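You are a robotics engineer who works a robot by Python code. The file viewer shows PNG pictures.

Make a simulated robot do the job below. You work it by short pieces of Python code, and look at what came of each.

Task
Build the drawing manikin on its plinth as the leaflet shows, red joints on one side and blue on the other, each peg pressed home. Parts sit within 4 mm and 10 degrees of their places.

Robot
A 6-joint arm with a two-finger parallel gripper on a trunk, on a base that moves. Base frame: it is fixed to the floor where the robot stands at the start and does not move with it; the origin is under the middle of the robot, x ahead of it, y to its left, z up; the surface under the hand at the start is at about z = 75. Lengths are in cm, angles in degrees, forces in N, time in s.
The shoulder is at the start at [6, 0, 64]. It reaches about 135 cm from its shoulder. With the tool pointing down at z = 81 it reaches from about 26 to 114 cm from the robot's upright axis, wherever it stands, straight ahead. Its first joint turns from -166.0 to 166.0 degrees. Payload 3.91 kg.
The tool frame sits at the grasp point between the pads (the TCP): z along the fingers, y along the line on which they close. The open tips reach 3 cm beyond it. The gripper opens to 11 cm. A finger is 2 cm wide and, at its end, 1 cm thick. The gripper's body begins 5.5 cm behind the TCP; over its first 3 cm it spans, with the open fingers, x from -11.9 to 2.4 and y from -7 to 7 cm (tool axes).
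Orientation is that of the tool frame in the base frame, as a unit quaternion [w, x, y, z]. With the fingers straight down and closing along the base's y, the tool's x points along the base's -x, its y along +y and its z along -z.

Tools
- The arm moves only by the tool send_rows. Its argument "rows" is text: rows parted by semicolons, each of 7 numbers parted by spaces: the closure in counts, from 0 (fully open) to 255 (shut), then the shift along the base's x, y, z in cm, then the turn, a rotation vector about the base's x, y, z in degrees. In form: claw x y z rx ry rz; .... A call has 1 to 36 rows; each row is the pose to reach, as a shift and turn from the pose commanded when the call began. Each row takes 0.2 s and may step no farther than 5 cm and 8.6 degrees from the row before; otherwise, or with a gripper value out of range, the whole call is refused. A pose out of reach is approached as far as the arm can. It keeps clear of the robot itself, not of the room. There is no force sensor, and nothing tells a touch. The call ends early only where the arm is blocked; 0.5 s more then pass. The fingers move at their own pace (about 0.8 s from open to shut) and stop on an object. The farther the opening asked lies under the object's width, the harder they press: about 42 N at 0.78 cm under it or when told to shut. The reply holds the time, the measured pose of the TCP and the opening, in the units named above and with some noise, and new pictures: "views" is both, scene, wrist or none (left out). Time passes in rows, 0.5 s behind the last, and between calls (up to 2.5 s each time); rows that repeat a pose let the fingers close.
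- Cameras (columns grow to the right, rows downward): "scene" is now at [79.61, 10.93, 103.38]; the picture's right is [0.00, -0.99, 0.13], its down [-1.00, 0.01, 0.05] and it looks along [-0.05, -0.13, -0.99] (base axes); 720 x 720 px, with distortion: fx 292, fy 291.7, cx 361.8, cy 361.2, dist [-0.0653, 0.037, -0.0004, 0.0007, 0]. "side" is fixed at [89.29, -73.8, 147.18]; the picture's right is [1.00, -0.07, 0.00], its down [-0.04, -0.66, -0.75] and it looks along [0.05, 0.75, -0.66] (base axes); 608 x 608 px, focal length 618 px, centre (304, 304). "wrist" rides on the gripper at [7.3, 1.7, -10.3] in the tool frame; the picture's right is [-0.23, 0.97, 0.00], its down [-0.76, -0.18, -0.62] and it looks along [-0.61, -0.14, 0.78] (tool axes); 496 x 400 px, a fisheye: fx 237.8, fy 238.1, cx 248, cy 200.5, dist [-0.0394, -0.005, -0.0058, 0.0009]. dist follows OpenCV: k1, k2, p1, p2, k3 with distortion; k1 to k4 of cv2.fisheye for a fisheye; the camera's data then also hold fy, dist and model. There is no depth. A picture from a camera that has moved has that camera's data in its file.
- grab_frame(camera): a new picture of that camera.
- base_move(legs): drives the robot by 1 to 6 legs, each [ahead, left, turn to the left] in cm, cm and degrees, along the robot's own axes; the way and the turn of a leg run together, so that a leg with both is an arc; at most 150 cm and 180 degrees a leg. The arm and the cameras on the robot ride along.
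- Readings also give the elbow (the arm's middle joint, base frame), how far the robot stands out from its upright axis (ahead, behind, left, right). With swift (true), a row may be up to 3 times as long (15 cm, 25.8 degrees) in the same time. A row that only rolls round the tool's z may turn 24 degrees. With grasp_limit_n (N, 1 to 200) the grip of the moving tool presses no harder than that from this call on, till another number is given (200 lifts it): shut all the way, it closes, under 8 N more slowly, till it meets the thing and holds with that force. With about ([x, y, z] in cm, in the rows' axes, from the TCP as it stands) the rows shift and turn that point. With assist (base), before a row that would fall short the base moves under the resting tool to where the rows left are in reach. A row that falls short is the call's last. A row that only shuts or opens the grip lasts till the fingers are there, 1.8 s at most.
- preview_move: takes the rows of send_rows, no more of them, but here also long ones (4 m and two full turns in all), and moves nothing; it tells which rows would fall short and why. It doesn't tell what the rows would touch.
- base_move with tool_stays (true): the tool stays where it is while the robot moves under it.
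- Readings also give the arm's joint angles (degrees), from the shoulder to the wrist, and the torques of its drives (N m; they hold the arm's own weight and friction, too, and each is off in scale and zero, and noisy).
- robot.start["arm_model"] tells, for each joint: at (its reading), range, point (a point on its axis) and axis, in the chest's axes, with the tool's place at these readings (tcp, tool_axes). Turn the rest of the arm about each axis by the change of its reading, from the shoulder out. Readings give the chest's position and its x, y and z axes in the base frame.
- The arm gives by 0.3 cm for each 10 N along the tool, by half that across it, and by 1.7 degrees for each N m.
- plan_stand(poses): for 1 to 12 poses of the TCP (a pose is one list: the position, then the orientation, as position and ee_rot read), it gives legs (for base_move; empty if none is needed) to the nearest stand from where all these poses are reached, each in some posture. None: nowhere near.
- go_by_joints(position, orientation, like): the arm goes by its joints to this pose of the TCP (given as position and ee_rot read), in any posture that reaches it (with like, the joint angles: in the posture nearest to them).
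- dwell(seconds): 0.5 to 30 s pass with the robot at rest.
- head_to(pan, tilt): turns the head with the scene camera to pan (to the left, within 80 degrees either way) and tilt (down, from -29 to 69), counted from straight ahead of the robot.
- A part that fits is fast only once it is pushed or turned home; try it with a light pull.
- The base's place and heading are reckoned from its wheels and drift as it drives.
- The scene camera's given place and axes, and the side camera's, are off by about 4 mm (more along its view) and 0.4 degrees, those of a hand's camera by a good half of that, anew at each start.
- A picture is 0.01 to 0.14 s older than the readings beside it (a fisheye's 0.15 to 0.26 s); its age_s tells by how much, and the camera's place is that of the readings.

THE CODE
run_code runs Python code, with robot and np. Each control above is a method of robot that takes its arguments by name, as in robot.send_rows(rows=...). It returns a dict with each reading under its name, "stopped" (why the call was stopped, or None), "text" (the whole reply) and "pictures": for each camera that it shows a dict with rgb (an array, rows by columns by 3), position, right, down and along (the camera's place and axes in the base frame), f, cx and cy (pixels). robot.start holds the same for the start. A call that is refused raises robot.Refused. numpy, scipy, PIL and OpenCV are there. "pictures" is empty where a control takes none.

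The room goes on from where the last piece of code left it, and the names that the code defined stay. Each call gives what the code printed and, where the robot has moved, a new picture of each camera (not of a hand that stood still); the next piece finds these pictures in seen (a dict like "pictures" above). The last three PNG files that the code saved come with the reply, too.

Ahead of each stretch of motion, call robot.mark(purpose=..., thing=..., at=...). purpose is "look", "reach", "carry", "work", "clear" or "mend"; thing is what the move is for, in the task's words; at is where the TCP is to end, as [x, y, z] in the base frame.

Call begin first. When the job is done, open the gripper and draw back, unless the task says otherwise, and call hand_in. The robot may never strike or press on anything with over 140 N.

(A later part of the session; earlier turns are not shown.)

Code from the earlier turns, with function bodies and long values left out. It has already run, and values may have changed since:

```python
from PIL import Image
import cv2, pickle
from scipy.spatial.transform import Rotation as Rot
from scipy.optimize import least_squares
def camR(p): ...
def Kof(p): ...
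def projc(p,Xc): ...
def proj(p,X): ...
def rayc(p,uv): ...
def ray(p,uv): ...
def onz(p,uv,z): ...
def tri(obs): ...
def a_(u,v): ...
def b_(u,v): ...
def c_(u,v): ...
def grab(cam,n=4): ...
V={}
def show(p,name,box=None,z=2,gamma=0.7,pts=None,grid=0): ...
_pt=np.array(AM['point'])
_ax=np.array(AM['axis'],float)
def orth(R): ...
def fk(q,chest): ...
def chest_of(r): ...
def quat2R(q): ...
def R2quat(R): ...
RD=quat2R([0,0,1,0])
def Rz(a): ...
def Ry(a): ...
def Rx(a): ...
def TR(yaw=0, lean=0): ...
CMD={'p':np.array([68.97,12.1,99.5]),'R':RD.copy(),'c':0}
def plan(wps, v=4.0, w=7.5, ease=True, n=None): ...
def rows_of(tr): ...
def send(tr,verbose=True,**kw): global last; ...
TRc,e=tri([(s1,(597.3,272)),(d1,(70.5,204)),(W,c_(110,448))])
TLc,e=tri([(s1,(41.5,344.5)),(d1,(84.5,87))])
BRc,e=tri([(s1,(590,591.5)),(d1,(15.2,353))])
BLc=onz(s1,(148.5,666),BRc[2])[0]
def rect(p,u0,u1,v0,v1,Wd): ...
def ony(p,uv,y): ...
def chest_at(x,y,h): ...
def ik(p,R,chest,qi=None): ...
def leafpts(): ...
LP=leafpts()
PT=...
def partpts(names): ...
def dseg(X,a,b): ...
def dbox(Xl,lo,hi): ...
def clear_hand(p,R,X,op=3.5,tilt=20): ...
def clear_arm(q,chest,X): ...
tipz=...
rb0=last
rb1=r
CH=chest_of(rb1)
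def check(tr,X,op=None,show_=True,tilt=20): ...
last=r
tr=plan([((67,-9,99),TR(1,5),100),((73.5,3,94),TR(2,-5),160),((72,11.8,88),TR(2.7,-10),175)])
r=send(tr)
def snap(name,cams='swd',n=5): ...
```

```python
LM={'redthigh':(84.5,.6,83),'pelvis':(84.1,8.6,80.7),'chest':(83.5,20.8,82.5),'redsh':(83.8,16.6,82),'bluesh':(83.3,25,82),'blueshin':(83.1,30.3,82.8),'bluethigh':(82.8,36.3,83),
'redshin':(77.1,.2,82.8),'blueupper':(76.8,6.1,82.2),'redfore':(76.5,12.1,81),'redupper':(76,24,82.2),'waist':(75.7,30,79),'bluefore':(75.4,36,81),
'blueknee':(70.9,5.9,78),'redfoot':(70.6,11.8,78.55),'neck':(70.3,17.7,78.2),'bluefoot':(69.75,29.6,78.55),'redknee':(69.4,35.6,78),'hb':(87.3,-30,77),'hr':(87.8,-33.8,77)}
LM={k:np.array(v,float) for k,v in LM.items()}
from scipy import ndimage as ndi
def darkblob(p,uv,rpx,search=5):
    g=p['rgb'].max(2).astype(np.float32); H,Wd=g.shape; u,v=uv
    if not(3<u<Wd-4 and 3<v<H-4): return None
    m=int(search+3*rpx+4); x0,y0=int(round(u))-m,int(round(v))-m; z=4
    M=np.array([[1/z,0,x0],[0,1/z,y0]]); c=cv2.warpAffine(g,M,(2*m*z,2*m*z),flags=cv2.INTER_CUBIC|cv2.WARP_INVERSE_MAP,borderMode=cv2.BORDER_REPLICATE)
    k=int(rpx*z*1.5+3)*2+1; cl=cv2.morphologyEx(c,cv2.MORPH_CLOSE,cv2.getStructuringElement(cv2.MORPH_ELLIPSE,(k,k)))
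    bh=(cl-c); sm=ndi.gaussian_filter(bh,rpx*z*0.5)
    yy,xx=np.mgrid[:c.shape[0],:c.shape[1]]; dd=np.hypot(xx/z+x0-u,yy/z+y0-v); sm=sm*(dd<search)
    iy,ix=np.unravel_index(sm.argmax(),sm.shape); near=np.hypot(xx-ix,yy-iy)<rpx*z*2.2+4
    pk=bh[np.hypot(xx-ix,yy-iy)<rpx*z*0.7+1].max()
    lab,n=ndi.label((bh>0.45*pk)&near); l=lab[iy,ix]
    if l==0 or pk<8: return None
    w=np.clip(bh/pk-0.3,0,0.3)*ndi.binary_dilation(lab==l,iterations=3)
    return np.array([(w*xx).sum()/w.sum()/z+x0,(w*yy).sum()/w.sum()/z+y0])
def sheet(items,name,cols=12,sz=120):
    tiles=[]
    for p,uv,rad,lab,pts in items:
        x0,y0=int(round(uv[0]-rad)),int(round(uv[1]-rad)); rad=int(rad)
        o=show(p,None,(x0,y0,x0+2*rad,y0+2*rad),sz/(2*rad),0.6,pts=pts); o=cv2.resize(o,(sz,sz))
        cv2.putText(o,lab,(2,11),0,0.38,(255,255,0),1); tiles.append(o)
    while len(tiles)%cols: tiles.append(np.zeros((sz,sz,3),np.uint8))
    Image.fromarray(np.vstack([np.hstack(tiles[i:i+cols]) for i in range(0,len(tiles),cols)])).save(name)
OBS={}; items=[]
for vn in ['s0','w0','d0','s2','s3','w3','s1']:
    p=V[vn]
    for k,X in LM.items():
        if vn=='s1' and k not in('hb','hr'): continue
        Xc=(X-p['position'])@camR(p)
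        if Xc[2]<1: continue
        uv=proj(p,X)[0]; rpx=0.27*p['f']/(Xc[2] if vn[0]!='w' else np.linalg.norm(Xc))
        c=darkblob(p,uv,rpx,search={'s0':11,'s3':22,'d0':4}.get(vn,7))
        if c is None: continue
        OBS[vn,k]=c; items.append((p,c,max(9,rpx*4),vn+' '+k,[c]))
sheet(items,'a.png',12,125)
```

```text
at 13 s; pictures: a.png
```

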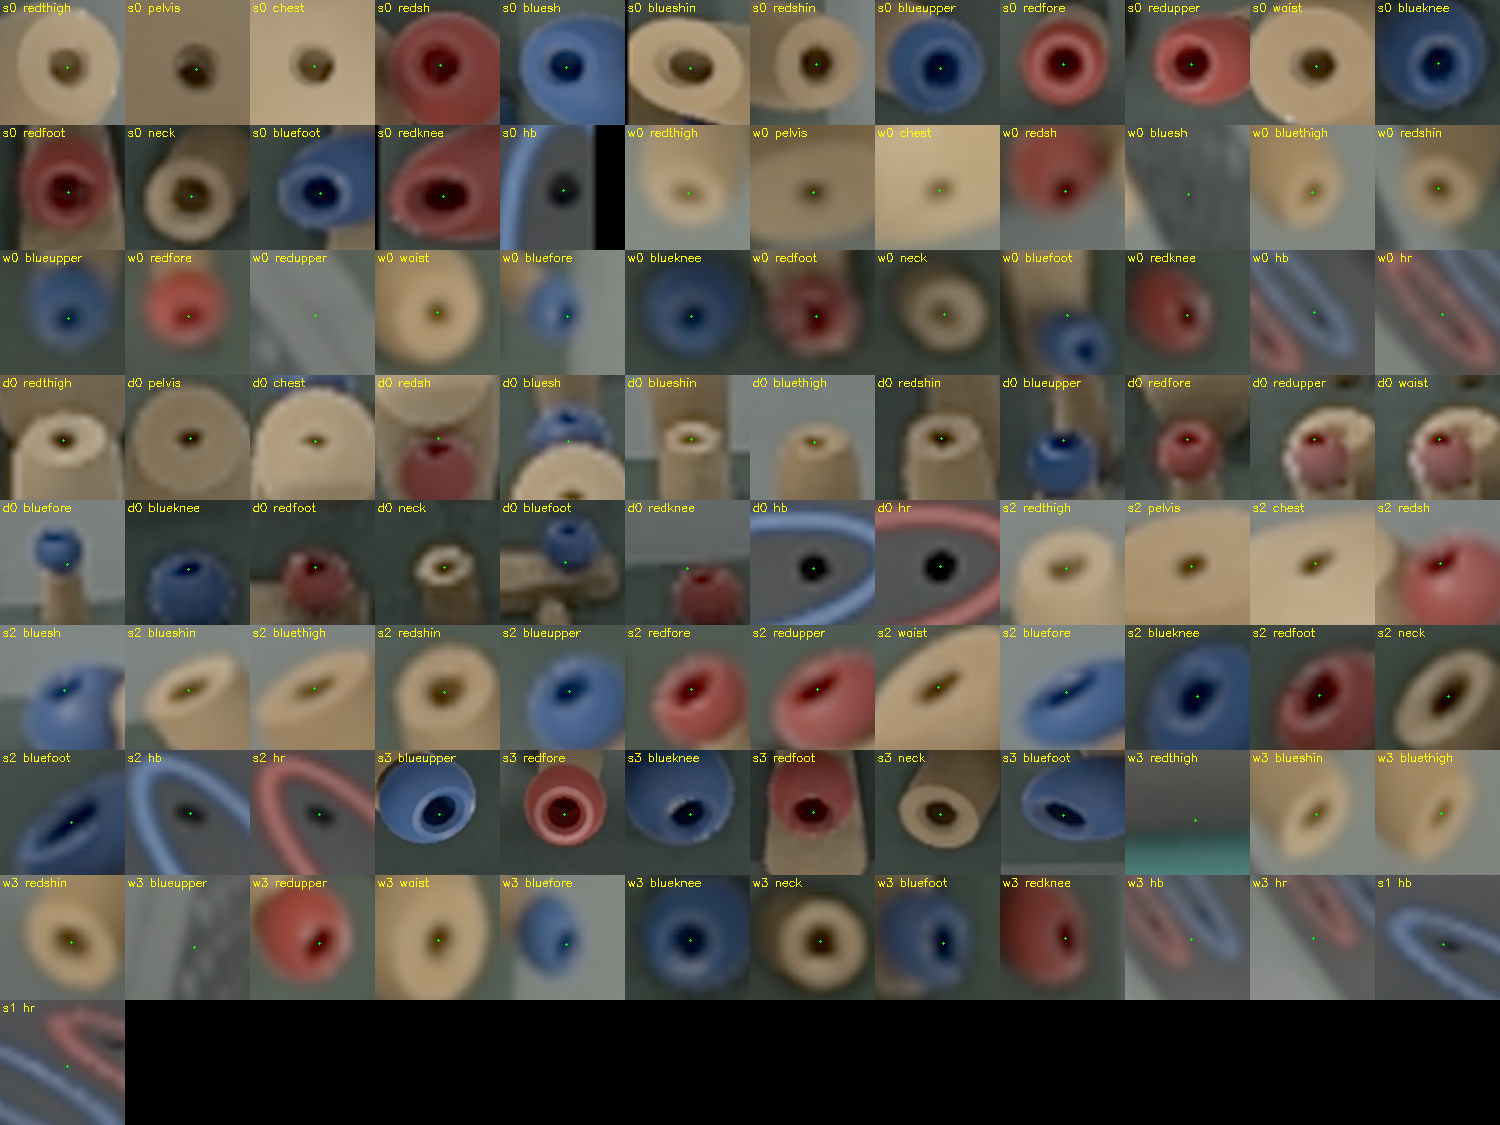

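```python
for k in [('w0','bluesh'),('w0','redupper'),('w0','bluefoot'),('w0','hb'),('w0','hr'),('d0','redsh'),('d0','bluesh'),('d0','waist'),('d0','bluefore'),('d0','bluefoot'),('d0','redknee'),('w3','redthigh'),('w3','blueupper'),('w3','hb'),('w3','hr'),('s1','hr')]: OBS.pop(k,None)
LM.update(TR=TRc.copy(),TL=TLc.copy(),trayFR=np.array([68.4,-3.6,76.3]),standR=np.array([66.3,1.7,75.4]))
OBS.update({('s1','TR'):(597.3,272),('d0','TR'):(70.5,204),('w0','TR'):(37,149),('s2','TR'):(58.5,574),('s1','TL'):(41.5,344.5),('d0','TL'):(84.5,87),
 ('s0','trayFR'):a_(1420,705),('d0','trayFR'):b_(575,1102),('w0','trayFR'):c_(449,350),('w3','trayFR'):(60+208/3.6-.4,20+405/3.6-.4),('s2','trayFR'):(337,566),
 ('s0','standR'):a_(1257,762),('d0','standR'):b_(545,1026),('w0','standR'):c_(530,277),('s3','standR'):(494.2,431),('w3','standR'):(60+346/3.6-.4,20+291/3.6-.4),('s2','standR'):(284.5,589)})
OBS.pop(('s2','TR'))
V['s0']['tcp']=V['w0']['tcp']=np.array(robot.start['position']); V['s0']['R']=V['w0']['R']=RD
V['s1']['tcp']=V['w1']['tcp']=np.array(rb0['position']); V['s1']['R']=V['w1']['R']=quat2R(rb0['ee_rot'])
V['s2']['tcp']=V['w2']['tcp']=np.array(rb1['position']); V['s2']['R']=V['w2']['R']=quat2R(rb1['ee_rot'])
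for k in ('s0','s1','s2','s3','w0','w1','w2','w3'):
    p=V[k]; print(k,(p['position']-p['tcp'])@p['R'],camR(p)[:,2]@p['R'],camR(p)[:,0]@p['R'])
def rv(x): return Rot.from_rotvec(np.radians(x)).as_matrix()
CAL={'s':np.zeros(6),'w':np.zeros(6),'d':np.zeros(6),'base':np.zeros(3)}; DP={}
def setcam(p,pos,R):
    q=dict(p); q['position']=pos; q['right'],q['down'],q['along']=R.T; return q
def cam(vn,cal=None,dp=None):
    cal=cal or CAL; dp=DP if dp is None else dp; p=V[vn]; c=cal[vn[0]]; R=camR(p); pos=p['position']+R@c[:3]; R=R@rv(c[3:])
    if vn[0]!='d':
        d=dp.get(vn[1:])
        if d is not None: Q=rv(d[3:]); pos=p['tcp']+d[:3]+Q@(pos-p['tcp']); R=Q@R
        if vn[1:] in('0','1'):
            b=cal['base']; Q=Rz(b[2]); o=np.array([75,0,0.]); pos=Q@(pos-o)+o+np.r_[b[:2],0]; R=Q@R
    return setcam(p,pos,R)
def camT(vn,cal=None):
    # the calibrated camera in the tool frame
    cal=cal or CAL; p=V[vn]; c=cal[vn[0]]; R=camR(p); pos=p['position']+R@c[:3]; R=R@rv(c[3:])
    return setcam(p,(pos-p['tcp'])@p['R'],p['R'].T@R)
TOBS=[]  # (view, tool point, pixel, weights)
def BA(verbose=True,extra=None):
    poses=sorted({v[1:] for v,k in OBS if v[0]!='d'}); lms=[k for k in LM if sum(1 for v,kk in OBS if kk==k)>=2]
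    byv={}
    for (v,k),uv in OBS.items():
        if k in lms: byv.setdefault(v,[]).append((lms.index(k),uv))
    def un(x):
        cal={'s':x[:6],'w':x[6:12],'d':x[12:18],'base':x[18:21]}; dp={p:x[21+6*i:27+6*i] for i,p in enumerate(poses)}; return cal,dp,x[21+6*len(poses):].reshape(-1,3)
    def f(x,det=False):
        cal,dp,X=un(x); o=[]; rep=[]
        for v,l in byv.items():
            e=proj(cam(v,cal,dp),X[[i for i,_ in l]])-np.array([u for _,u in l]); o.append(e.ravel()/(0.35 if v[0]!='s' else 0.5))
            if det: rep+=[(v,lms[i],e[j].round(1)) for j,(i,_) in enumerate(l) if np.linalg.norm(e[j])>1.0]
        if det: return rep,np.concatenate(o).std()
        for v,Xt,uv,w in TOBS: o.append((proj(camT(v,cal),Xt)[0]-uv)*w)
        if extra: o.append(extra(cal,dp))
        o+=[cal['s']/[.4,.4,.6,.4,.4,.4],cal['w']/[.25,.25,.35,.25,.25,.25],cal['d']/[.8,.8,1,.5,.5,.5],cal['base']/[1,1,1]]+[d/[.1,.1,.1,.15,.15,.15] for d in dp.values()]
        return np.concatenate(o)
    x0=np.r_[CAL['s'],CAL['w'],CAL['d'],CAL['base'],np.concatenate([DP.get(p,np.zeros(6)) for p in poses]),np.concatenate([LM[k] for k in lms])]
    s=least_squares(f,x0,loss='soft_l1',f_scale=2.0,max_nfev=25); cal,dp,X=un(s.x); CAL.update(cal); DP.update(dp)
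    for k,x in zip(lms,X): LM[k]=x
    sd=np.sqrt(np.diag(np.linalg.inv(s.jac.T@s.jac)))
    if verbose:
        print(*f(s.x,True)); 
        for i,k in enumerate('swd'): print(k,cal[k],'sd',sd[6*i:6*i+6].round(2))
        print('base',cal['base']); 
        for p in poses: print(p,dp[p])
BA()
for k in LM: print(k,LM[k])
def fingerpts(op,step=0.25):
    o=[]
    for s in(-1,1):
        for x in(-1,1):
            for z in np.arange(3,-3,-step): o.append((x,s*op/2,z))
        for x in np.arange(-1,1.01,step): o.append((x,s*op/2,3))
    return np.array(o)
show(V['s3'],'a.png',(220,470,540,720),4.5,0.7,pts=proj(camT('s3'),fingerpts(3.47)),grid=20)
show(V['w3'],'b.png',(150,120,340,250),8,0.7,pts=proj(camT('w3'),fingerpts(3.47)),grid=20)
```

```text
s0 [-10.64  -1.17  -3.88] [ 0.052 -0.127  0.99 ] [-0.    -0.992 -0.128]
s1 [-14.915   0.633  -6.196] [-0.478  0.079  0.875] [-0.002 -0.996  0.088]
s2 [-15.09    0.567  -6.152] [-0.474  0.078  0.877] [-0.    -0.996  0.088]
s3 [-7.755  0.069 -3.596] [0.34  0.003 0.94 ] [ 0.    -1.     0.003]
w0 [  7.27   1.64 -10.34] [-0.606 -0.141  0.783] [-0.227  0.974  0.   ]
w1 [  7.466   1.622 -10.262] [-0.609 -0.139  0.781] [-0.226  0.974 -0.002]
w2 [  7.163   1.638 -10.285] [-0.604 -0.141  0.785] [-0.226  0.974  0.   ]
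w3 [  7.314   1.687 -10.282] [-0.609 -0.14   0.781] [-0.227  0.974 -0.002]
[('w0', 'trayFR', array([-1.1,  0.3])), ('s2', 'trayFR', array([-0.9, -1.1]))] 0.5560355134211284
s [-0.099  0.307 -0.385  0.218 -0.305  0.017] sd [0.21 0.12 0.11 0.22 0.13 0.12]
w [ 0.204  0.223 -0.356 -0.288 -0.065 -0.207] sd [0.21 0.11 0.1  0.17 0.13 0.13]
d [-0.462 -0.37   0.086 -0.073  0.008 -0.09 ] sd [0.37 0.32 0.42 0.18 0.18 0.18]
base [-0.471  0.707 -0.088]
0 [-0.019 -0.08   0.017 -0.008 -0.096  0.215]
1 [ 0.014  0.089 -0.008 -0.077  0.021 -0.048]
2 [ 0.011  0.005  0.081  0.096 -0.07  -0.017]
3 [ 0.001 -0.016 -0.097  0.105  0.107  0.03 ]
redthigh [84.17   1.229 83.117]
pelvis [83.795  9.318 80.698]
chest [83.126 21.708 82.493]
redsh [83.36  17.389 82.207]
bluesh [82.9   25.967 82.18 ]
blueshin [82.638 31.191 82.896]
bluethigh [82.323 37.169 83.097]
redshin [76.683  0.845 82.883]
blueupper [76.403  6.878 82.341]
redfore [76.101 12.828 80.955]
redupper [75.454 24.808 82.348]
waist [75.167 30.79  78.643]
bluefore [74.903 36.889 80.881]
blueknee [70.435  6.53  78.019]
redfoot [70.118 12.518 78.55 ]
neck [69.811 18.509 78.15 ]
bluefoot [69.219 30.46  78.634]
redknee [68.922 36.447 78.139]
hb [ 86.842 -29.799  77.106]
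hr [ 87.41  -33.546  77.076]
TR [ 61.652   1.868 101.5  ]
TL [ 55.449  43.092 101.579]
trayFR [67.926 -3.162 76.306]
standR [65.847  2.322 75.379]
at 13 s; pictures: a.png, b.png
```

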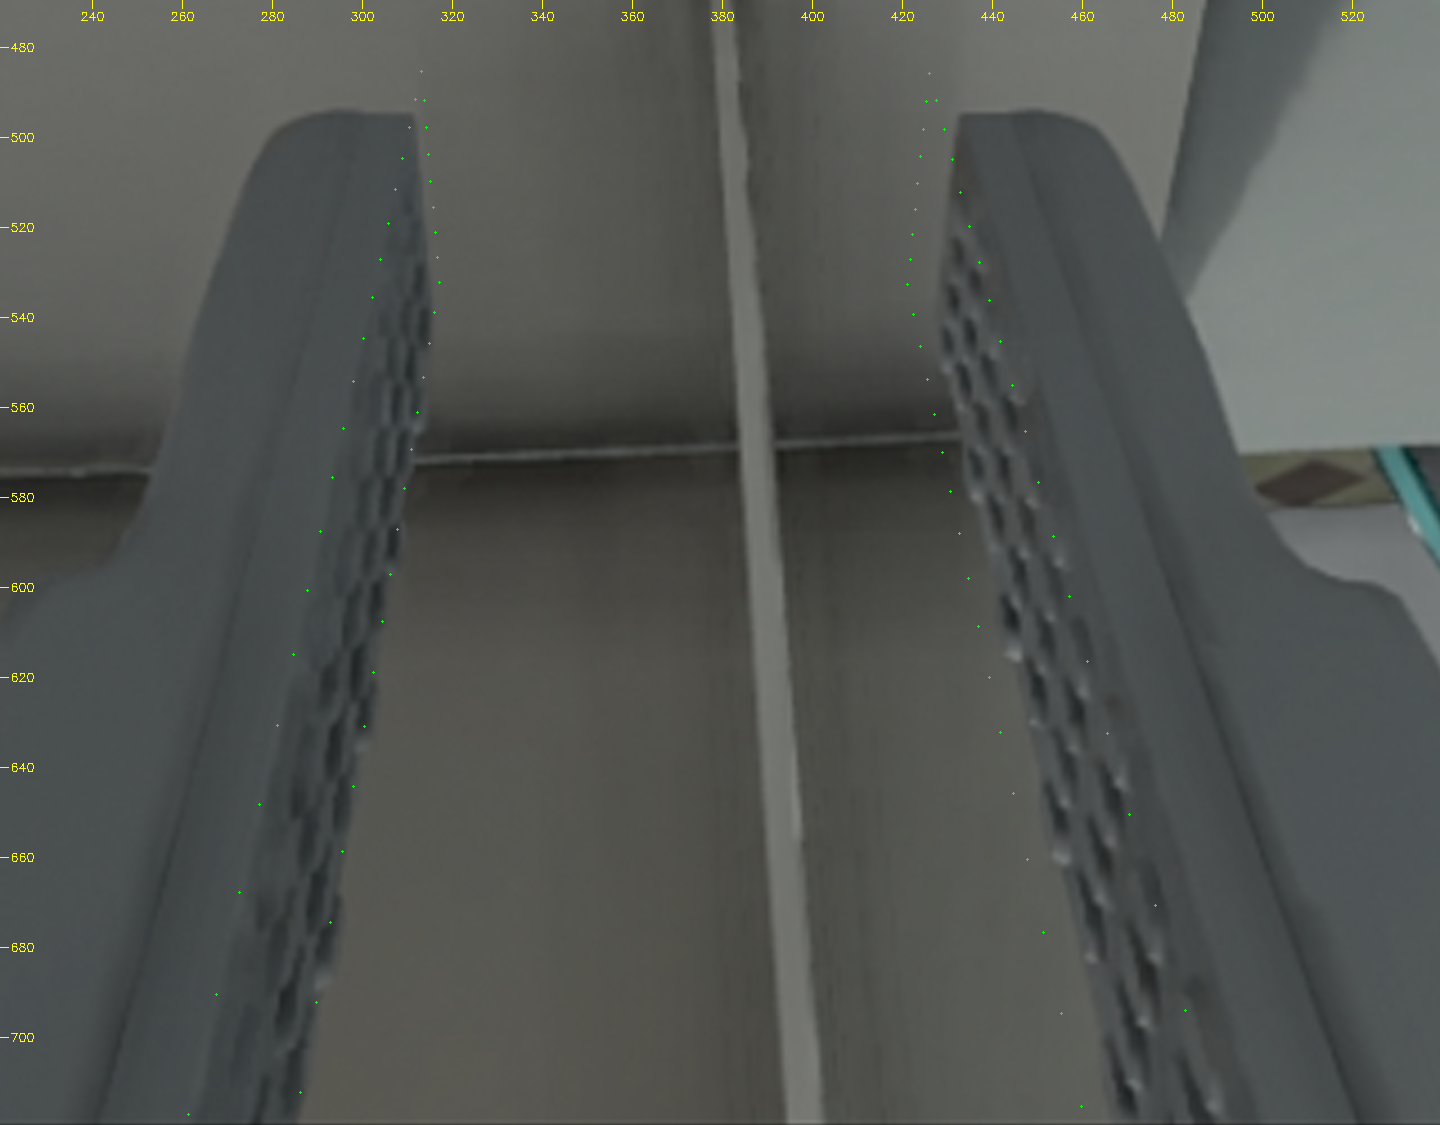

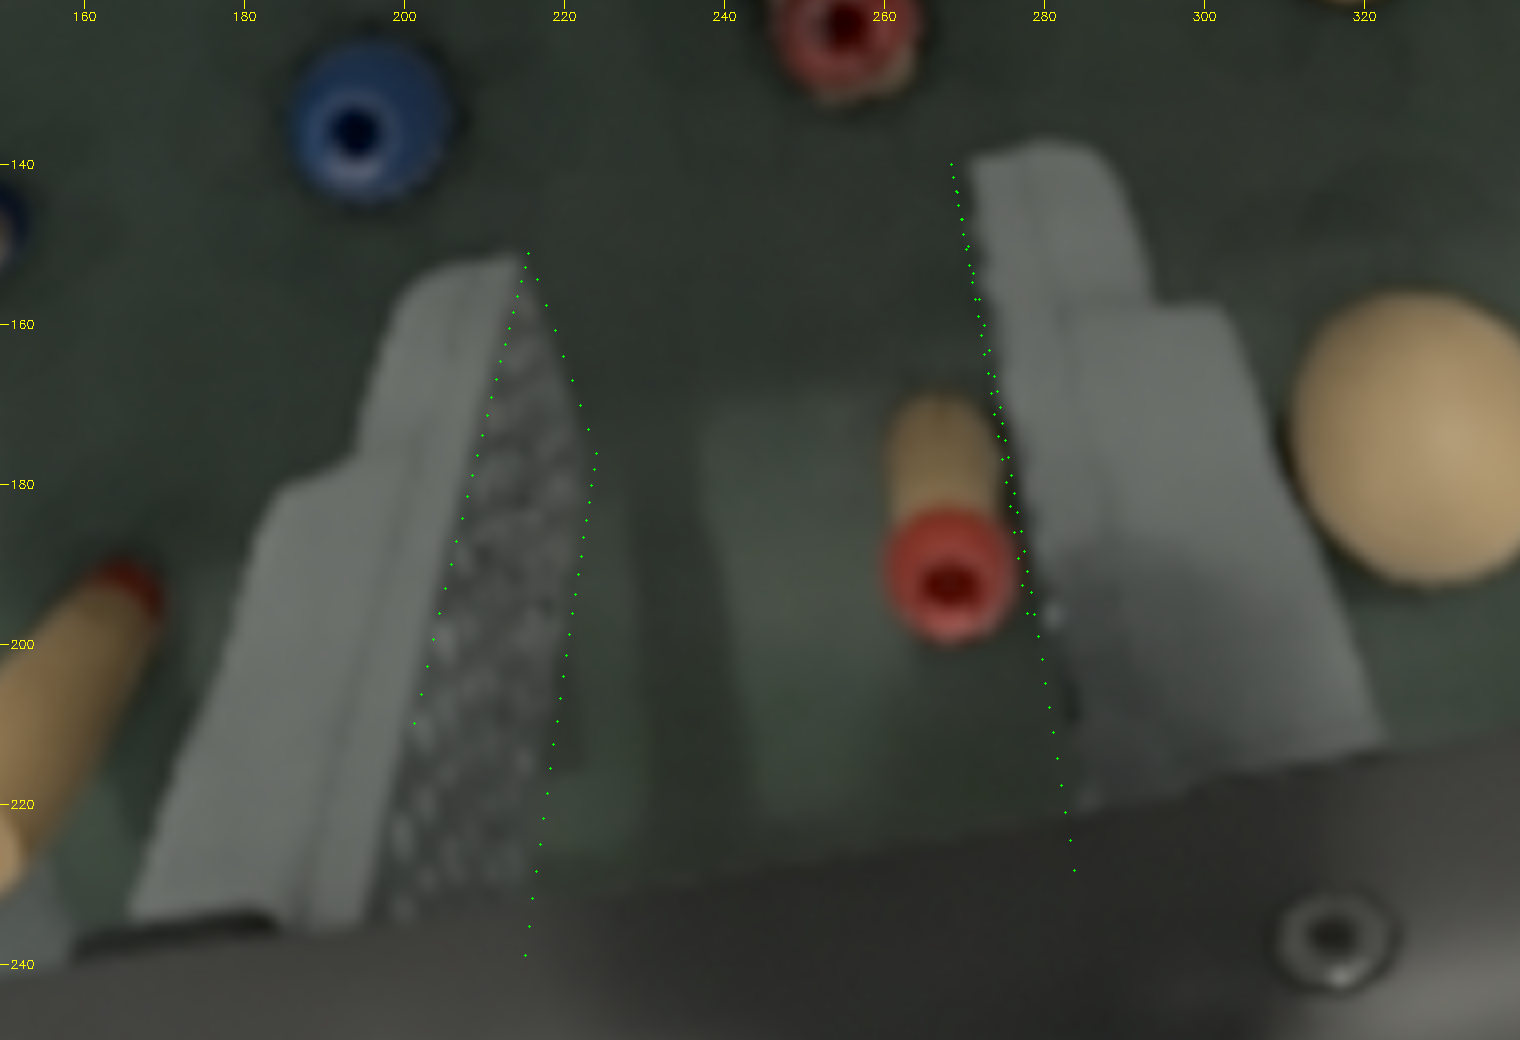

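```python
wa=dict(V['w0']); wa['rgb']=(V['w0']['rgb']+V['w1']['rgb']+V['w2']['rgb'])/3
o=[show(V['w0'],None,(135,150,185,200),10,0.6,grid=10),show(V['w0'],None,(315,115,365,165),10,0.6,grid=10),show(V['w3'],None,(190,135,240,185),10,0.6,grid=10)]
o2=[show(V['w1'],None,(135,150,185,200),10,0.6,grid=10),show(V['w1'],None,(315,115,365,165),10,0.6,grid=10),show(V['w3'],None,(255,120,305,170),10,0.6,grid=10)]
Image.fromarray(np.vstack([np.hstack(o),np.hstack(o2)])).save('a.png')
V['d3']['rgb'].shape
show(V['d3'],'b.png',(90,70,270,310),5,0.65,grid=20)
```

```text
at 13 s; pictures: a.png, b.png
```

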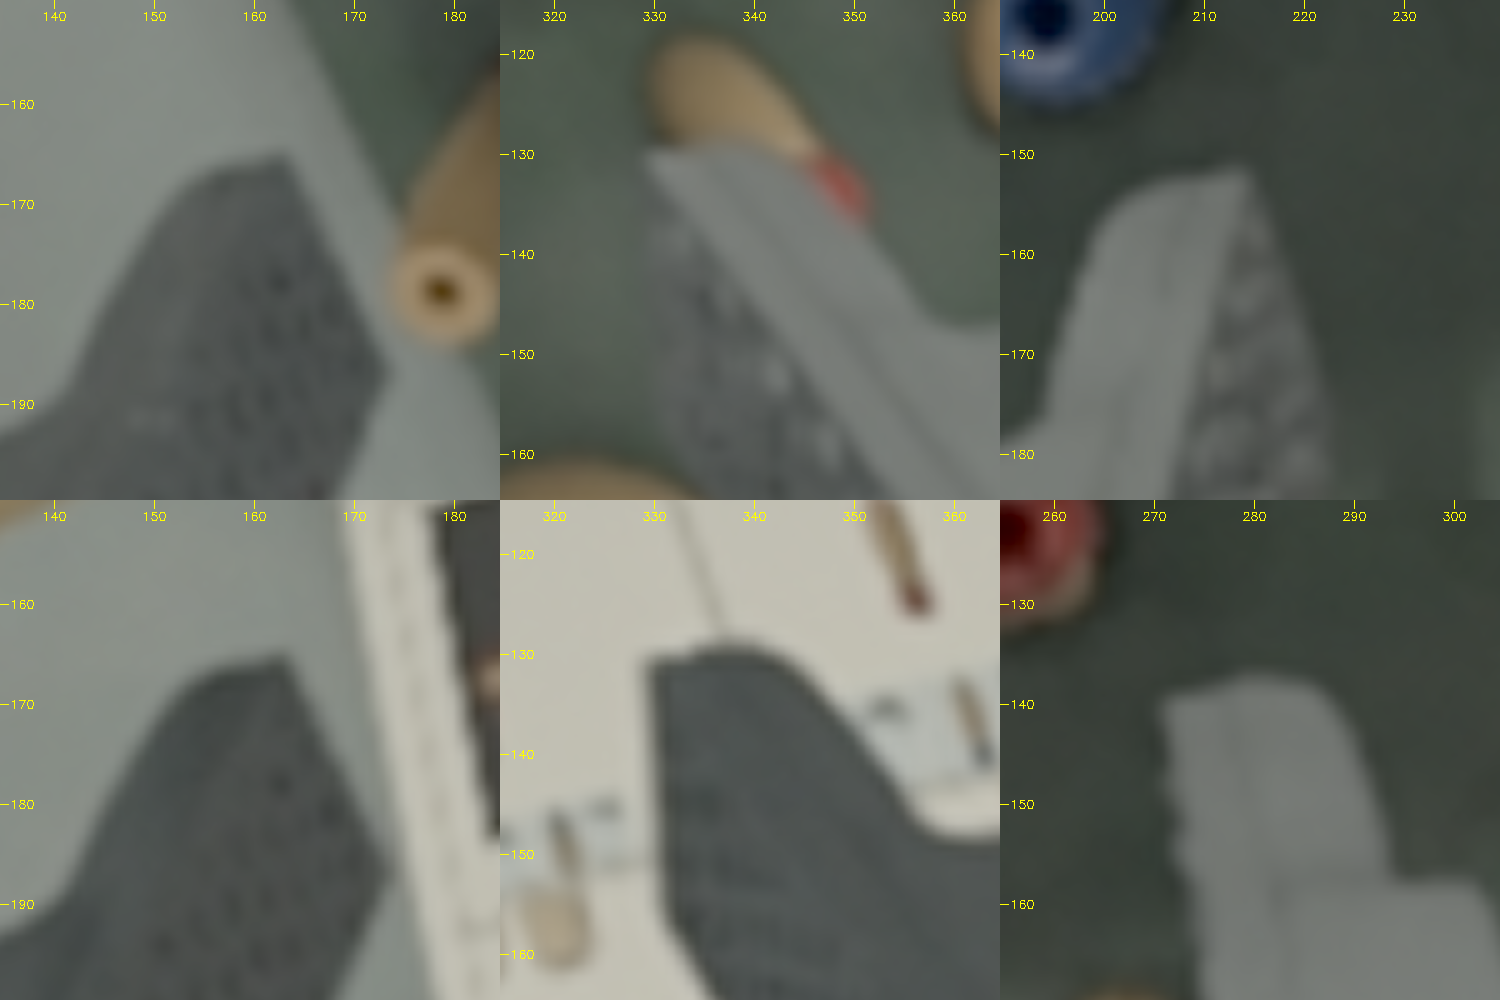

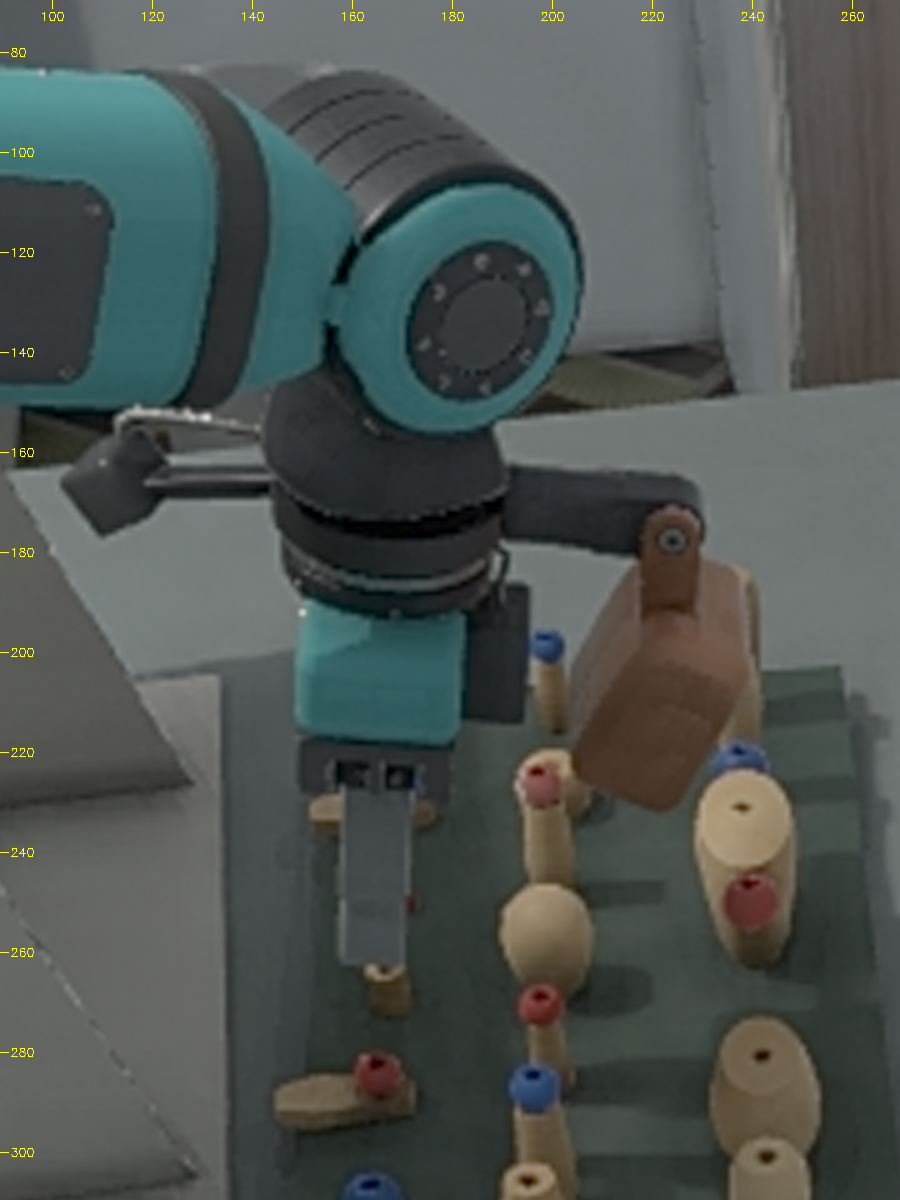

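```python
HEAD={'0':'A','1':'B','2':'B'}
def hs(n): return HEAD.get(n,'C')
def rel(p): return (p['position']-p['tcp'])@p['R'],p['R'].T@camR(p)
def nominal():
    N={}
    ws=[rel(V[k]) for k in V if k[0]=='w']; N['w']=(np.mean([a for a,b in ws],0),orth(np.mean([b for a,b in ws],0)))
    for h in set(hs(k[1:]) for k in V if k[0]=='s'):
        ws=[rel(V[k]) for k in V if k[0]=='s' and hs(k[1:])==h]; N[h]=(np.mean([a for a,b in ws],0),orth(np.mean([b for a,b in ws],0)))
    return N
NOM=nominal()
CAL={'s':CAL['s'],'w':CAL['w'],'d':CAL['d'],'base':CAL['base'],'f':np.array([0.95,0.12,2.95]),'A':np.zeros(6),'B':np.zeros(6),'C':np.zeros(6)}; DP={}
def mount(vn,cal=None):
    cal=cal or CAL; h='w' if vn[0]=='w' else hs(vn[1:]); pos,R=NOM[h]; c=cal[vn[0]]+(0 if h=='w' else cal[h]); return pos+R@c[:3],R@rv(c[3:])
def camT(vn,cal=None): return setcam(V[vn],*mount(vn,cal))
def toolpose(n,cal=None,dp=None):
    cal=cal or CAL; dp=DP if dp is None else dp; p=V.get('s'+n) or V['w'+n]; d=dp.get(n,np.zeros(6)); t=p['tcp']+d[:3]; R=rv(d[3:])@p['R']
    if n in('0','1'):
        b=cal['base']; Q=Rz(b[2]); o=np.array([75,0,0.]); t=Q@(t-o)+o+np.r_[b[:2],0]; R=Q@R
    return t,R
def cam(vn,cal=None,dp=None):
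    cal=cal or CAL; p=V[vn]
    if vn[0]=='d': c=cal['d']; R=camR(p); return setcam(p,p['position']+R@c[:3],R@rv(c[3:]))
    t,R=toolpose(vn[1:],cal,dp); a,b=mount(vn,cal); return setcam(p,t+R@a,R@b)
def camprior(vn):
    p=V[vn]; a,b=NOM['w' if vn[0]=='w' else hs(vn[1:])]; R=camR(p)@b.T; t=p['position']-R@a
    return np.r_[t-p['tcp'],np.degrees(Rot.from_matrix(R@p['R'].T).as_rotvec())]
FOBS=[('w0',1,-1,10.97,(163.2,164.8)),('w0',-1,-1,10.97,(173.5,186.8)),('w0',1,1,10.97,(329,130.2)),('w0',-1,1,10.97,(330.8,157)),('w3',1,-1,3.47,(214.5,151)),('w3',1,1,3.47,(270.5,139.4)),('s3',-1,1,3.47,(311.7,495)),('s3',-1,-1,3.47,(432.7,495))]
CK=['s','w','d','base','f','A','B','C']
def BA(verbose=True):
    poses=sorted({v[1:] for v,k in OBS if v[0]!='d'}); lms=[k for k in LM if sum(1 for v,kk in OBS if kk==k)>=2]
    byv={}
    for (v,k),uv in OBS.items():
        if k in lms: byv.setdefault(v,[]).append((lms.index(k),uv))
    ix=np.cumsum([0]+[len(CAL[k]) for k in CK]); nc=ix[-1]
    pri={p:np.mean([np.zeros(6)]+[camprior(c+p) for c in 'w' if c+p in V],0) for p in poses}
    def un(x):
        cal={k:x[ix[i]:ix[i+1]] for i,k in enumerate(CK)}; dp={p:x[nc+6*i:nc+6+6*i] for i,p in enumerate(poses)}; return cal,dp,x[nc+6*len(poses):].reshape(-1,3)
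    def f(x,det=False):
        cal,dp,X=un(x); o=[]; rep=[]
        for v,l in byv.items():
            e=proj(cam(v,cal,dp),X[[i for i,_ in l]])-np.array([u for _,u in l]); o.append(e.ravel()/(0.3 if v[0]!='s' else 0.45))
            if det: rep+=[(v,lms[i],e[j].round(1)) for j,(i,_) in enumerate(l) if np.linalg.norm(e[j])>1.0]
        for v,sx,sy,op,uv in FOBS:
            a,b,c=cal['f']; e=proj(camT(v,cal),(sx*a,sy*(op/2+b),c))[0]-uv; o.append(e/0.5)
            if det and np.linalg.norm(e)>0.8: rep.append((v,'finger',e.round(1)))
        if det: return rep,np.concatenate(o).std()
        o+=[cal['s']/[.4,.4,.6,.4,.4,.4],cal['w']/[.25,.25,.35,.25,.25,.25],cal['d']/[.8,.8,1,.5,.5,.5],cal['base']/[1,1,1],(cal['f']-[0.95,0.1,2.95])/[.07,.1,.05]]+[cal[h]/[.1,.1,.1,.15,.15,.15] for h in CK[5:]]+[(dp[p]-pri[p])/[.1,.1,.1,.15,.15,.15] for p in poses]
        return np.concatenate(o)
    x0=np.concatenate([CAL[k] for k in CK]+[DP.get(p,np.zeros(6)) for p in poses]+[LM[k] for k in lms])
    s=least_squares(f,x0,loss='soft_l1',f_scale=2.0,max_nfev=20); cal,dp,X=un(s.x); CAL.update(cal); DP.update(dp)
    for k,x in zip(lms,X): LM[k]=x
    if verbose:
        print(*f(s.x,True))
        for k in CK: print(k,cal[k])
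        for p in poses: print(p,dp[p],'prior',pri[p]*2)
BA()
def detect(vn,names,search=4,rad=0.27):
    items=[]; p=cam(vn)
    for k in names:
        X=LM[k]; Xc=(X-p['position'])@camR(p)
        if Xc[2]<1: continue
        uv=proj(p,X)[0]; rpx=rad*p['f']/(Xc[2] if vn[0]!='w' else np.linalg.norm(Xc))
        c=darkblob(p,uv,rpx,search=search)
        if c is None: continue
        OBS[vn,k]=c; items.append((p,c,max(9,rpx*4),vn+' '+k,[c]))
    return items
it=detect('w3',['redfoot','redfore'],3)+detect('w0',['bluefoot'],2)+detect('d0',['redsh','bluesh','bluefore','bluefoot','redknee'],1.5)+detect('s1',['hr'],3)+detect('s3',['pelvis'],8)
sheet(it,'a.png',10,140)
BA()
for k in LM: print(k,LM[k])
```

```text
[('w0', 'trayFR', array([-1. ,  0.2])), ('s2', 'trayFR', array([-1. , -1.3]))] 0.6383798328627941
s [-0.239  0.17  -0.154  0.099 -0.146  0.041]
w [ 0.186  0.283 -0.041 -0.001  0.104 -0.224]
d [-0.219 -0.313  0.556 -0.115 -0.105  0.125]
base [-0.421  0.704 -0.075]
f [0.975 0.086 2.951]
A [-0.008  0.058  0.072  0.053 -0.199 -0.042]
B [-0.033  0.01   0.009 -0.021 -0.008  0.026]
C [ 0.026 -0.058 -0.088 -0.018  0.179  0.021]
0 [-0.01  -0.075  0.088 -0.104 -0.087  0.127] prior [ 0.028 -0.02   0.046 -0.052  0.026 -0.032]
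1 [-0.042  0.069 -0.063 -0.066 -0.021  0.015] prior [-0.124 -0.008 -0.061  0.032 -0.133  0.069]
2 [ 0.031 -0.042  0.021  0.082  0.103  0.026] prior [ 0.104 -0.011 -0.001 -0.023  0.241  0.001]
3 [ 0.034  0.042 -0.052  0.122  0.036 -0.05 ] prior [ 0.011  0.04   0.004  0.02  -0.133 -0.032]
[('w0', 'trayFR', array([-1. ,  0.2])), ('d0', 'redsh', array([-0.6,  0.9])), ('d0', 'bluefore', array([-0.1, -1.5])), ('s2', 'trayFR', array([-1. , -1.4])), ('w0', 'finger', array([-0.7, -0.4])), ('s3', 'finger', array([-0.9, -0.1]))] 0.8294252341243512
s [-0.232  0.165 -0.147  0.084 -0.193  0.067]
w [ 0.182  0.288 -0.042  0.017  0.156 -0.237]
d [-0.288 -0.257  0.631 -0.085 -0.076  0.111]
base [-0.409  0.651  0.022]
f [0.974 0.084 2.95 ]
A [-0.03   0.046  0.064  0.031 -0.174 -0.055]
B [-0.027  0.011  0.013 -0.019 -0.004  0.001]
C [ 0.044 -0.047 -0.084 -0.     0.141  0.064]
0 [-0.012 -0.064  0.093 -0.062 -0.089  0.085] prior [ 0.028 -0.02   0.046 -0.052  0.026 -0.032]
1 [-0.04   0.057 -0.062 -0.06  -0.023  0.034] prior [-0.124 -0.008 -0.061  0.032 -0.133  0.069]
2 [ 0.032 -0.036  0.016  0.053  0.104  0.018] prior [ 0.104 -0.011 -0.001 -0.023  0.241  0.001]
3 [ 0.034  0.036 -0.05   0.089  0.047 -0.034] prior [ 0.011  0.04   0.004  0.02  -0.133 -0.032]
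redthigh [84.243  1.327 82.901]
pelvis [83.884  9.418 80.459]
chest [83.215 21.767 82.263]
redsh [83.439 17.446 82.054]
bluesh [82.996 26.045 81.913]
blueshin [82.737 31.237 82.665]
bluethigh [82.454 37.263 82.83 ]
redshin [76.775  0.948 82.695]
blueupper [76.494  6.957 82.174]
redfore [76.188 12.903 80.748]
redupper [75.557 24.843 82.157]
waist [75.263 30.86  78.412]
bluefore [75.139 37.296 80.34 ]
blueknee [70.532  6.607 77.884]
redfoot [70.217 12.588 78.387]
neck [69.913 18.566 77.965]
bluefoot [69.322 30.561 78.372]
redknee [68.998 36.484 77.975]
hb [ 86.863 -29.621  76.915]
hr [ 87.404 -33.389  76.934]
TR [ 61.898   1.914 101.352]
TL [ 55.719  43.129 101.406]
trayFR [68.037 -3.036 76.177]
standR [65.951  2.412 75.277]
at 13 s; pictures: a.png
```

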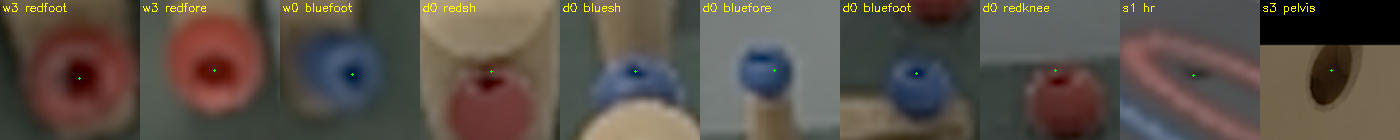

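```python
for k in [('d0','redsh'),('d0','bluefore'),('d0','redknee'),('s1','hr'),('s3','pelvis'),('w3','redfore'),('w3','redfoot'),('w0','trayFR'),('s2','trayFR')]: OBS.pop(k,None)
LM['bluefore']=np.array([75,36.9,80.7]); BA(False)
def ortho(p,c,z,half,px=500,yaw=0,gamma=0.6,step=0.5):
    g=np.linspace(half,-half,px); a,b=np.meshgrid(g,g,indexing='ij'); X=np.c_[a.ravel(),b.ravel(),np.zeros(px*px)]@Rz(yaw).T+np.r_[c[:2],z]
    uv=proj(p,X).astype(np.float32).reshape(px,px,2); o=cv2.remap(p['rgb'].astype(np.float32),uv[...,0],uv[...,1],cv2.INTER_CUBIC)
    o=(255*(np.clip(o,0,255)/255)**gamma).astype(np.uint8).copy()
    for i in np.arange(-int(half/step),int(half/step)+1)*step:
        for j in np.arange(-int(half/step),int(half/step)+1)*step:
            cv2.circle(o,(int(round((half-j)/(2*half)*(px-1))),int(round((half-i)/(2*half)*(px-1)))),2 if (i==0 and j==0) else 1,(0,255,0) if (i==0 or j==0) else (255,255,0),-1)
    return o
c=LM['redfoot']-Rz(2.9)@[1,0,0]
Image.fromarray(np.vstack([np.hstack([ortho(cam(v),c,z,3,500,2.9) for v in ('s3','w3','s0')]) for z in (77.2,77.85)])).save('a.png')
show(V['d3'],'b.png',(135,270,185,305),20,0.6,pts=proj(cam('d3'),[np.r_[LM['redfoot'][:2]+[dx,-0.8],z] for z in (76.2,76.7,77.2,77.7) for dx in(-3,-2,-1,0,1)]))
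print(LM['redfoot'],LM['bluefoot'],LM['hr'],LM['hb'])
```

```text
[70.221 12.616 78.398] [69.331 30.554 78.403] [ 87.386 -33.393  76.973] [ 86.829 -29.642  76.959]
at 13 s; pictures: a.png, b.png
```

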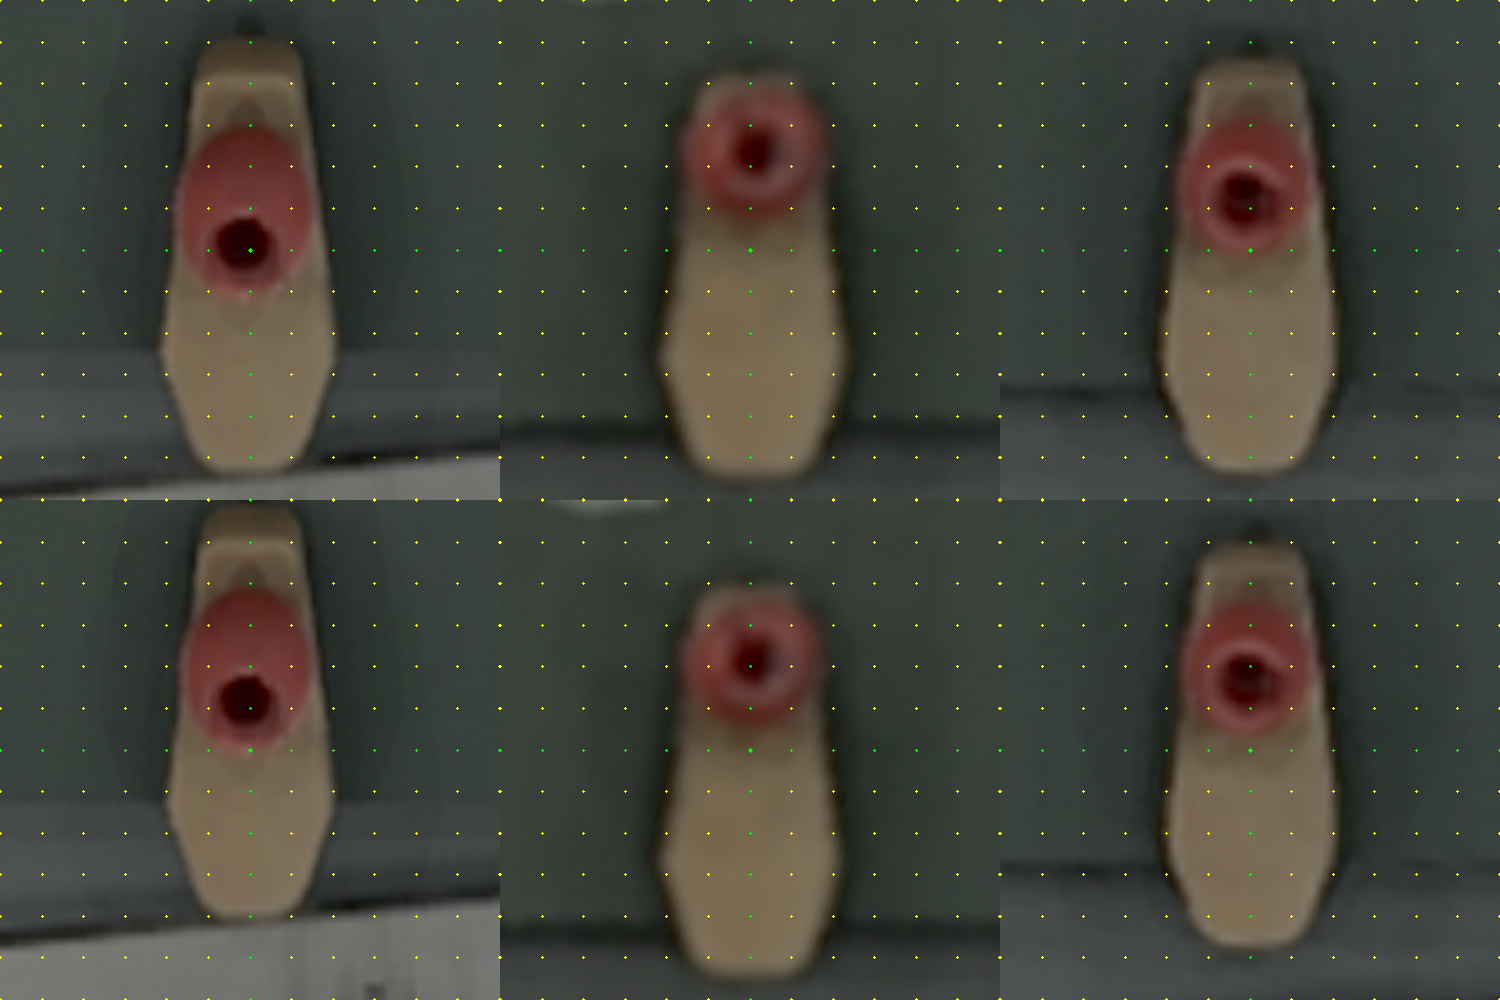

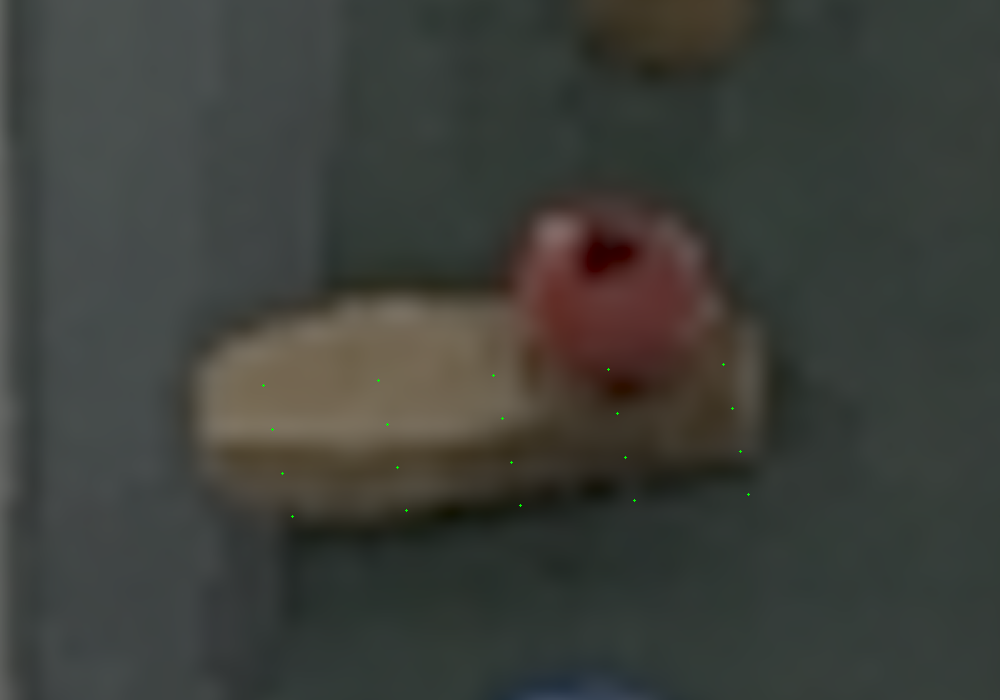

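```python
sh=np.array([-0.3,0.65,-0.15]); TRc=LM['TR'].copy(); TLc=LM['TL'].copy(); BRc=BRc+sh; BLc=BLc+sh
LP=leafpts()
for k in PT:
    if k in LM: PT[k]=(LM[k][0],LM[k][1],LM[k][2]+0.1,PT[k][3])
    else: PT[k]=(PT[k][0]-0.38,PT[k][1]+0.7,PT[k][2]-0.1,PT[k][3])
TY=2.9
for lean in(-8,-10,-12):
    R=TR(TY,lean); ball=np.r_[LM['redfoot'][:2],77.85]; p=ball-R@[0.25,0,2.05]
    tr=plan([(p+[0.3,0,3],R,185),(p,R,190,1.5)]); print(lean,p)
    check(tr,LP); check(tr,partpts([k for k in PT if k!='redfoot']))
print('cmd',CMD['p'],'est',toolpose('3')[0],np.degrees(Rot.from_matrix(toolpose('3')[1]@CMD['R'].T).as_rotvec()),'fk',fk(last['joint angles'],CH)[0])
```

```text
-8 [70.753 12.643 79.845]
rows 5 {'fore': 1.8, 'wrist': 7.4, 'body': 7.5, 'neck': 8.8, 'wcam': 3.4, 'scam': 14.6, 'brk': 11.8, 'fing': 5.5} q end [-39.   8.   0. 111.   5.  68.  34.] j6 max 75.0 j7 34.0 34.0
rows 5 {'fore': 17.7, 'wrist': 13.7, 'body': 3.0, 'neck': 7.6, 'wcam': 10.2, 'scam': 0.9, 'brk': 7.3, 'fing': 2.2} q end [-39.   8.   0. 111.   5.  68.  34.] j6 max 75.0 j7 34.0 34.0
-10 [70.822 12.646 79.825]
rows 5 {'fore': 2.1, 'wrist': 8.2, 'body': 7.7, 'neck': 9.3, 'wcam': 3.6, 'scam': 14.8, 'brk': 12.2, 'fing': 5.5} q end [-39.   9.   0. 110.   6.  70.  34.] j6 max 76.0 j7 34.0 34.0
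rows 5 {'fore': 17.4, 'wrist': 13.4, 'body': 2.8, 'neck': 7.4, 'wcam': 10.0, 'scam': 0.7, 'brk': 6.8, 'fing': 2.2} q end [-39.   9.   0. 110.   6.  70.  34.] j6 max 76.0 j7 34.0 34.0
-12 [70.891 12.649 79.803]
rows 5 {'fore': 2.3, 'wrist': 9.1, 'body': 8.0, 'neck': 9.7, 'wcam': 3.8, 'scam': 14.9, 'brk': 12.7, 'fing': 5.5} q end [-39.   9.   0. 109.   7.  71.  33.] j6 max 77.0 j7 33.0 33.0
rows 5 {'fore': 17.0, 'wrist': 13.2, 'body': 2.6, 'neck': 7.3, 'wcam': 9.8, 'scam': 0.5, 'brk': 6.3, 'fing': 2.2} q end [-39.   9.   0. 109.   7.  71.  33.] j6 max 77.0 j7 33.0 33.0
cmd [72.  11.8 88. ] est [71.787 11.915 88.172] [-0.11   0.141  0.257] fk [71.312 11.637 88.729]
at 13 s; pictures: none, as the robot has not moved
```

```python
OFF=np.array([-0.2,0.1,0.12]); 
CMD['p']=CMD['p']+OFF; CMD['R']=rv([-0.1,0.1,0.2])@CMD['R']   # rebase my record of the commanded pose onto the measured one
R=TR(TY,-8); ball=np.r_[LM['redfoot'][:2],77.85]; p=ball-R@[0.25,0,2.1]
robot.mark(purpose='reach',thing='red foot',at=list(p.round(1)))
r=send(plan([(p+[0.15,0,2.5],R,185,3),(p,R,188,1.3)]))
snap('4')
def locate(n,names,search=5,name='c.png'):
    it=[]
    for c in 'sw': it+=detect(c+n,names,search)
    if name and it: sheet(it,name,min(10,len(it)),140)
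def T2(n,uvs,uvw): return tri([(camT('s'+n),uvs),(camT('w'+n),uvw)])
Xt=(LM['redfoot']-np.array(r['position']))@quat2R(r['ee_rot']); print(Xt)
show(V['s4'],'a.png',(220,380,520,680),4,0.6,pts=proj(camT('s4'),Xt),grid=20)
show(V['w4'],'b.png',(180,90,310,220),7,0.6,pts=proj(camT('w4'),Xt),grid=20)
```

```text
t 14.2 pos [70.86, 12.6, 80.07] err [ 0.1   -0.043  0.175] rot err [-0.133 -0.085  0.097] open 2.94 tq [-1.27, -29.79, -0.22, -19.04, -0.02, 0.0, 0.36] stopped None
[0.401 0.053 1.743]
at 14 s; pictures: scene, wrist, side, a.png, b.png
```

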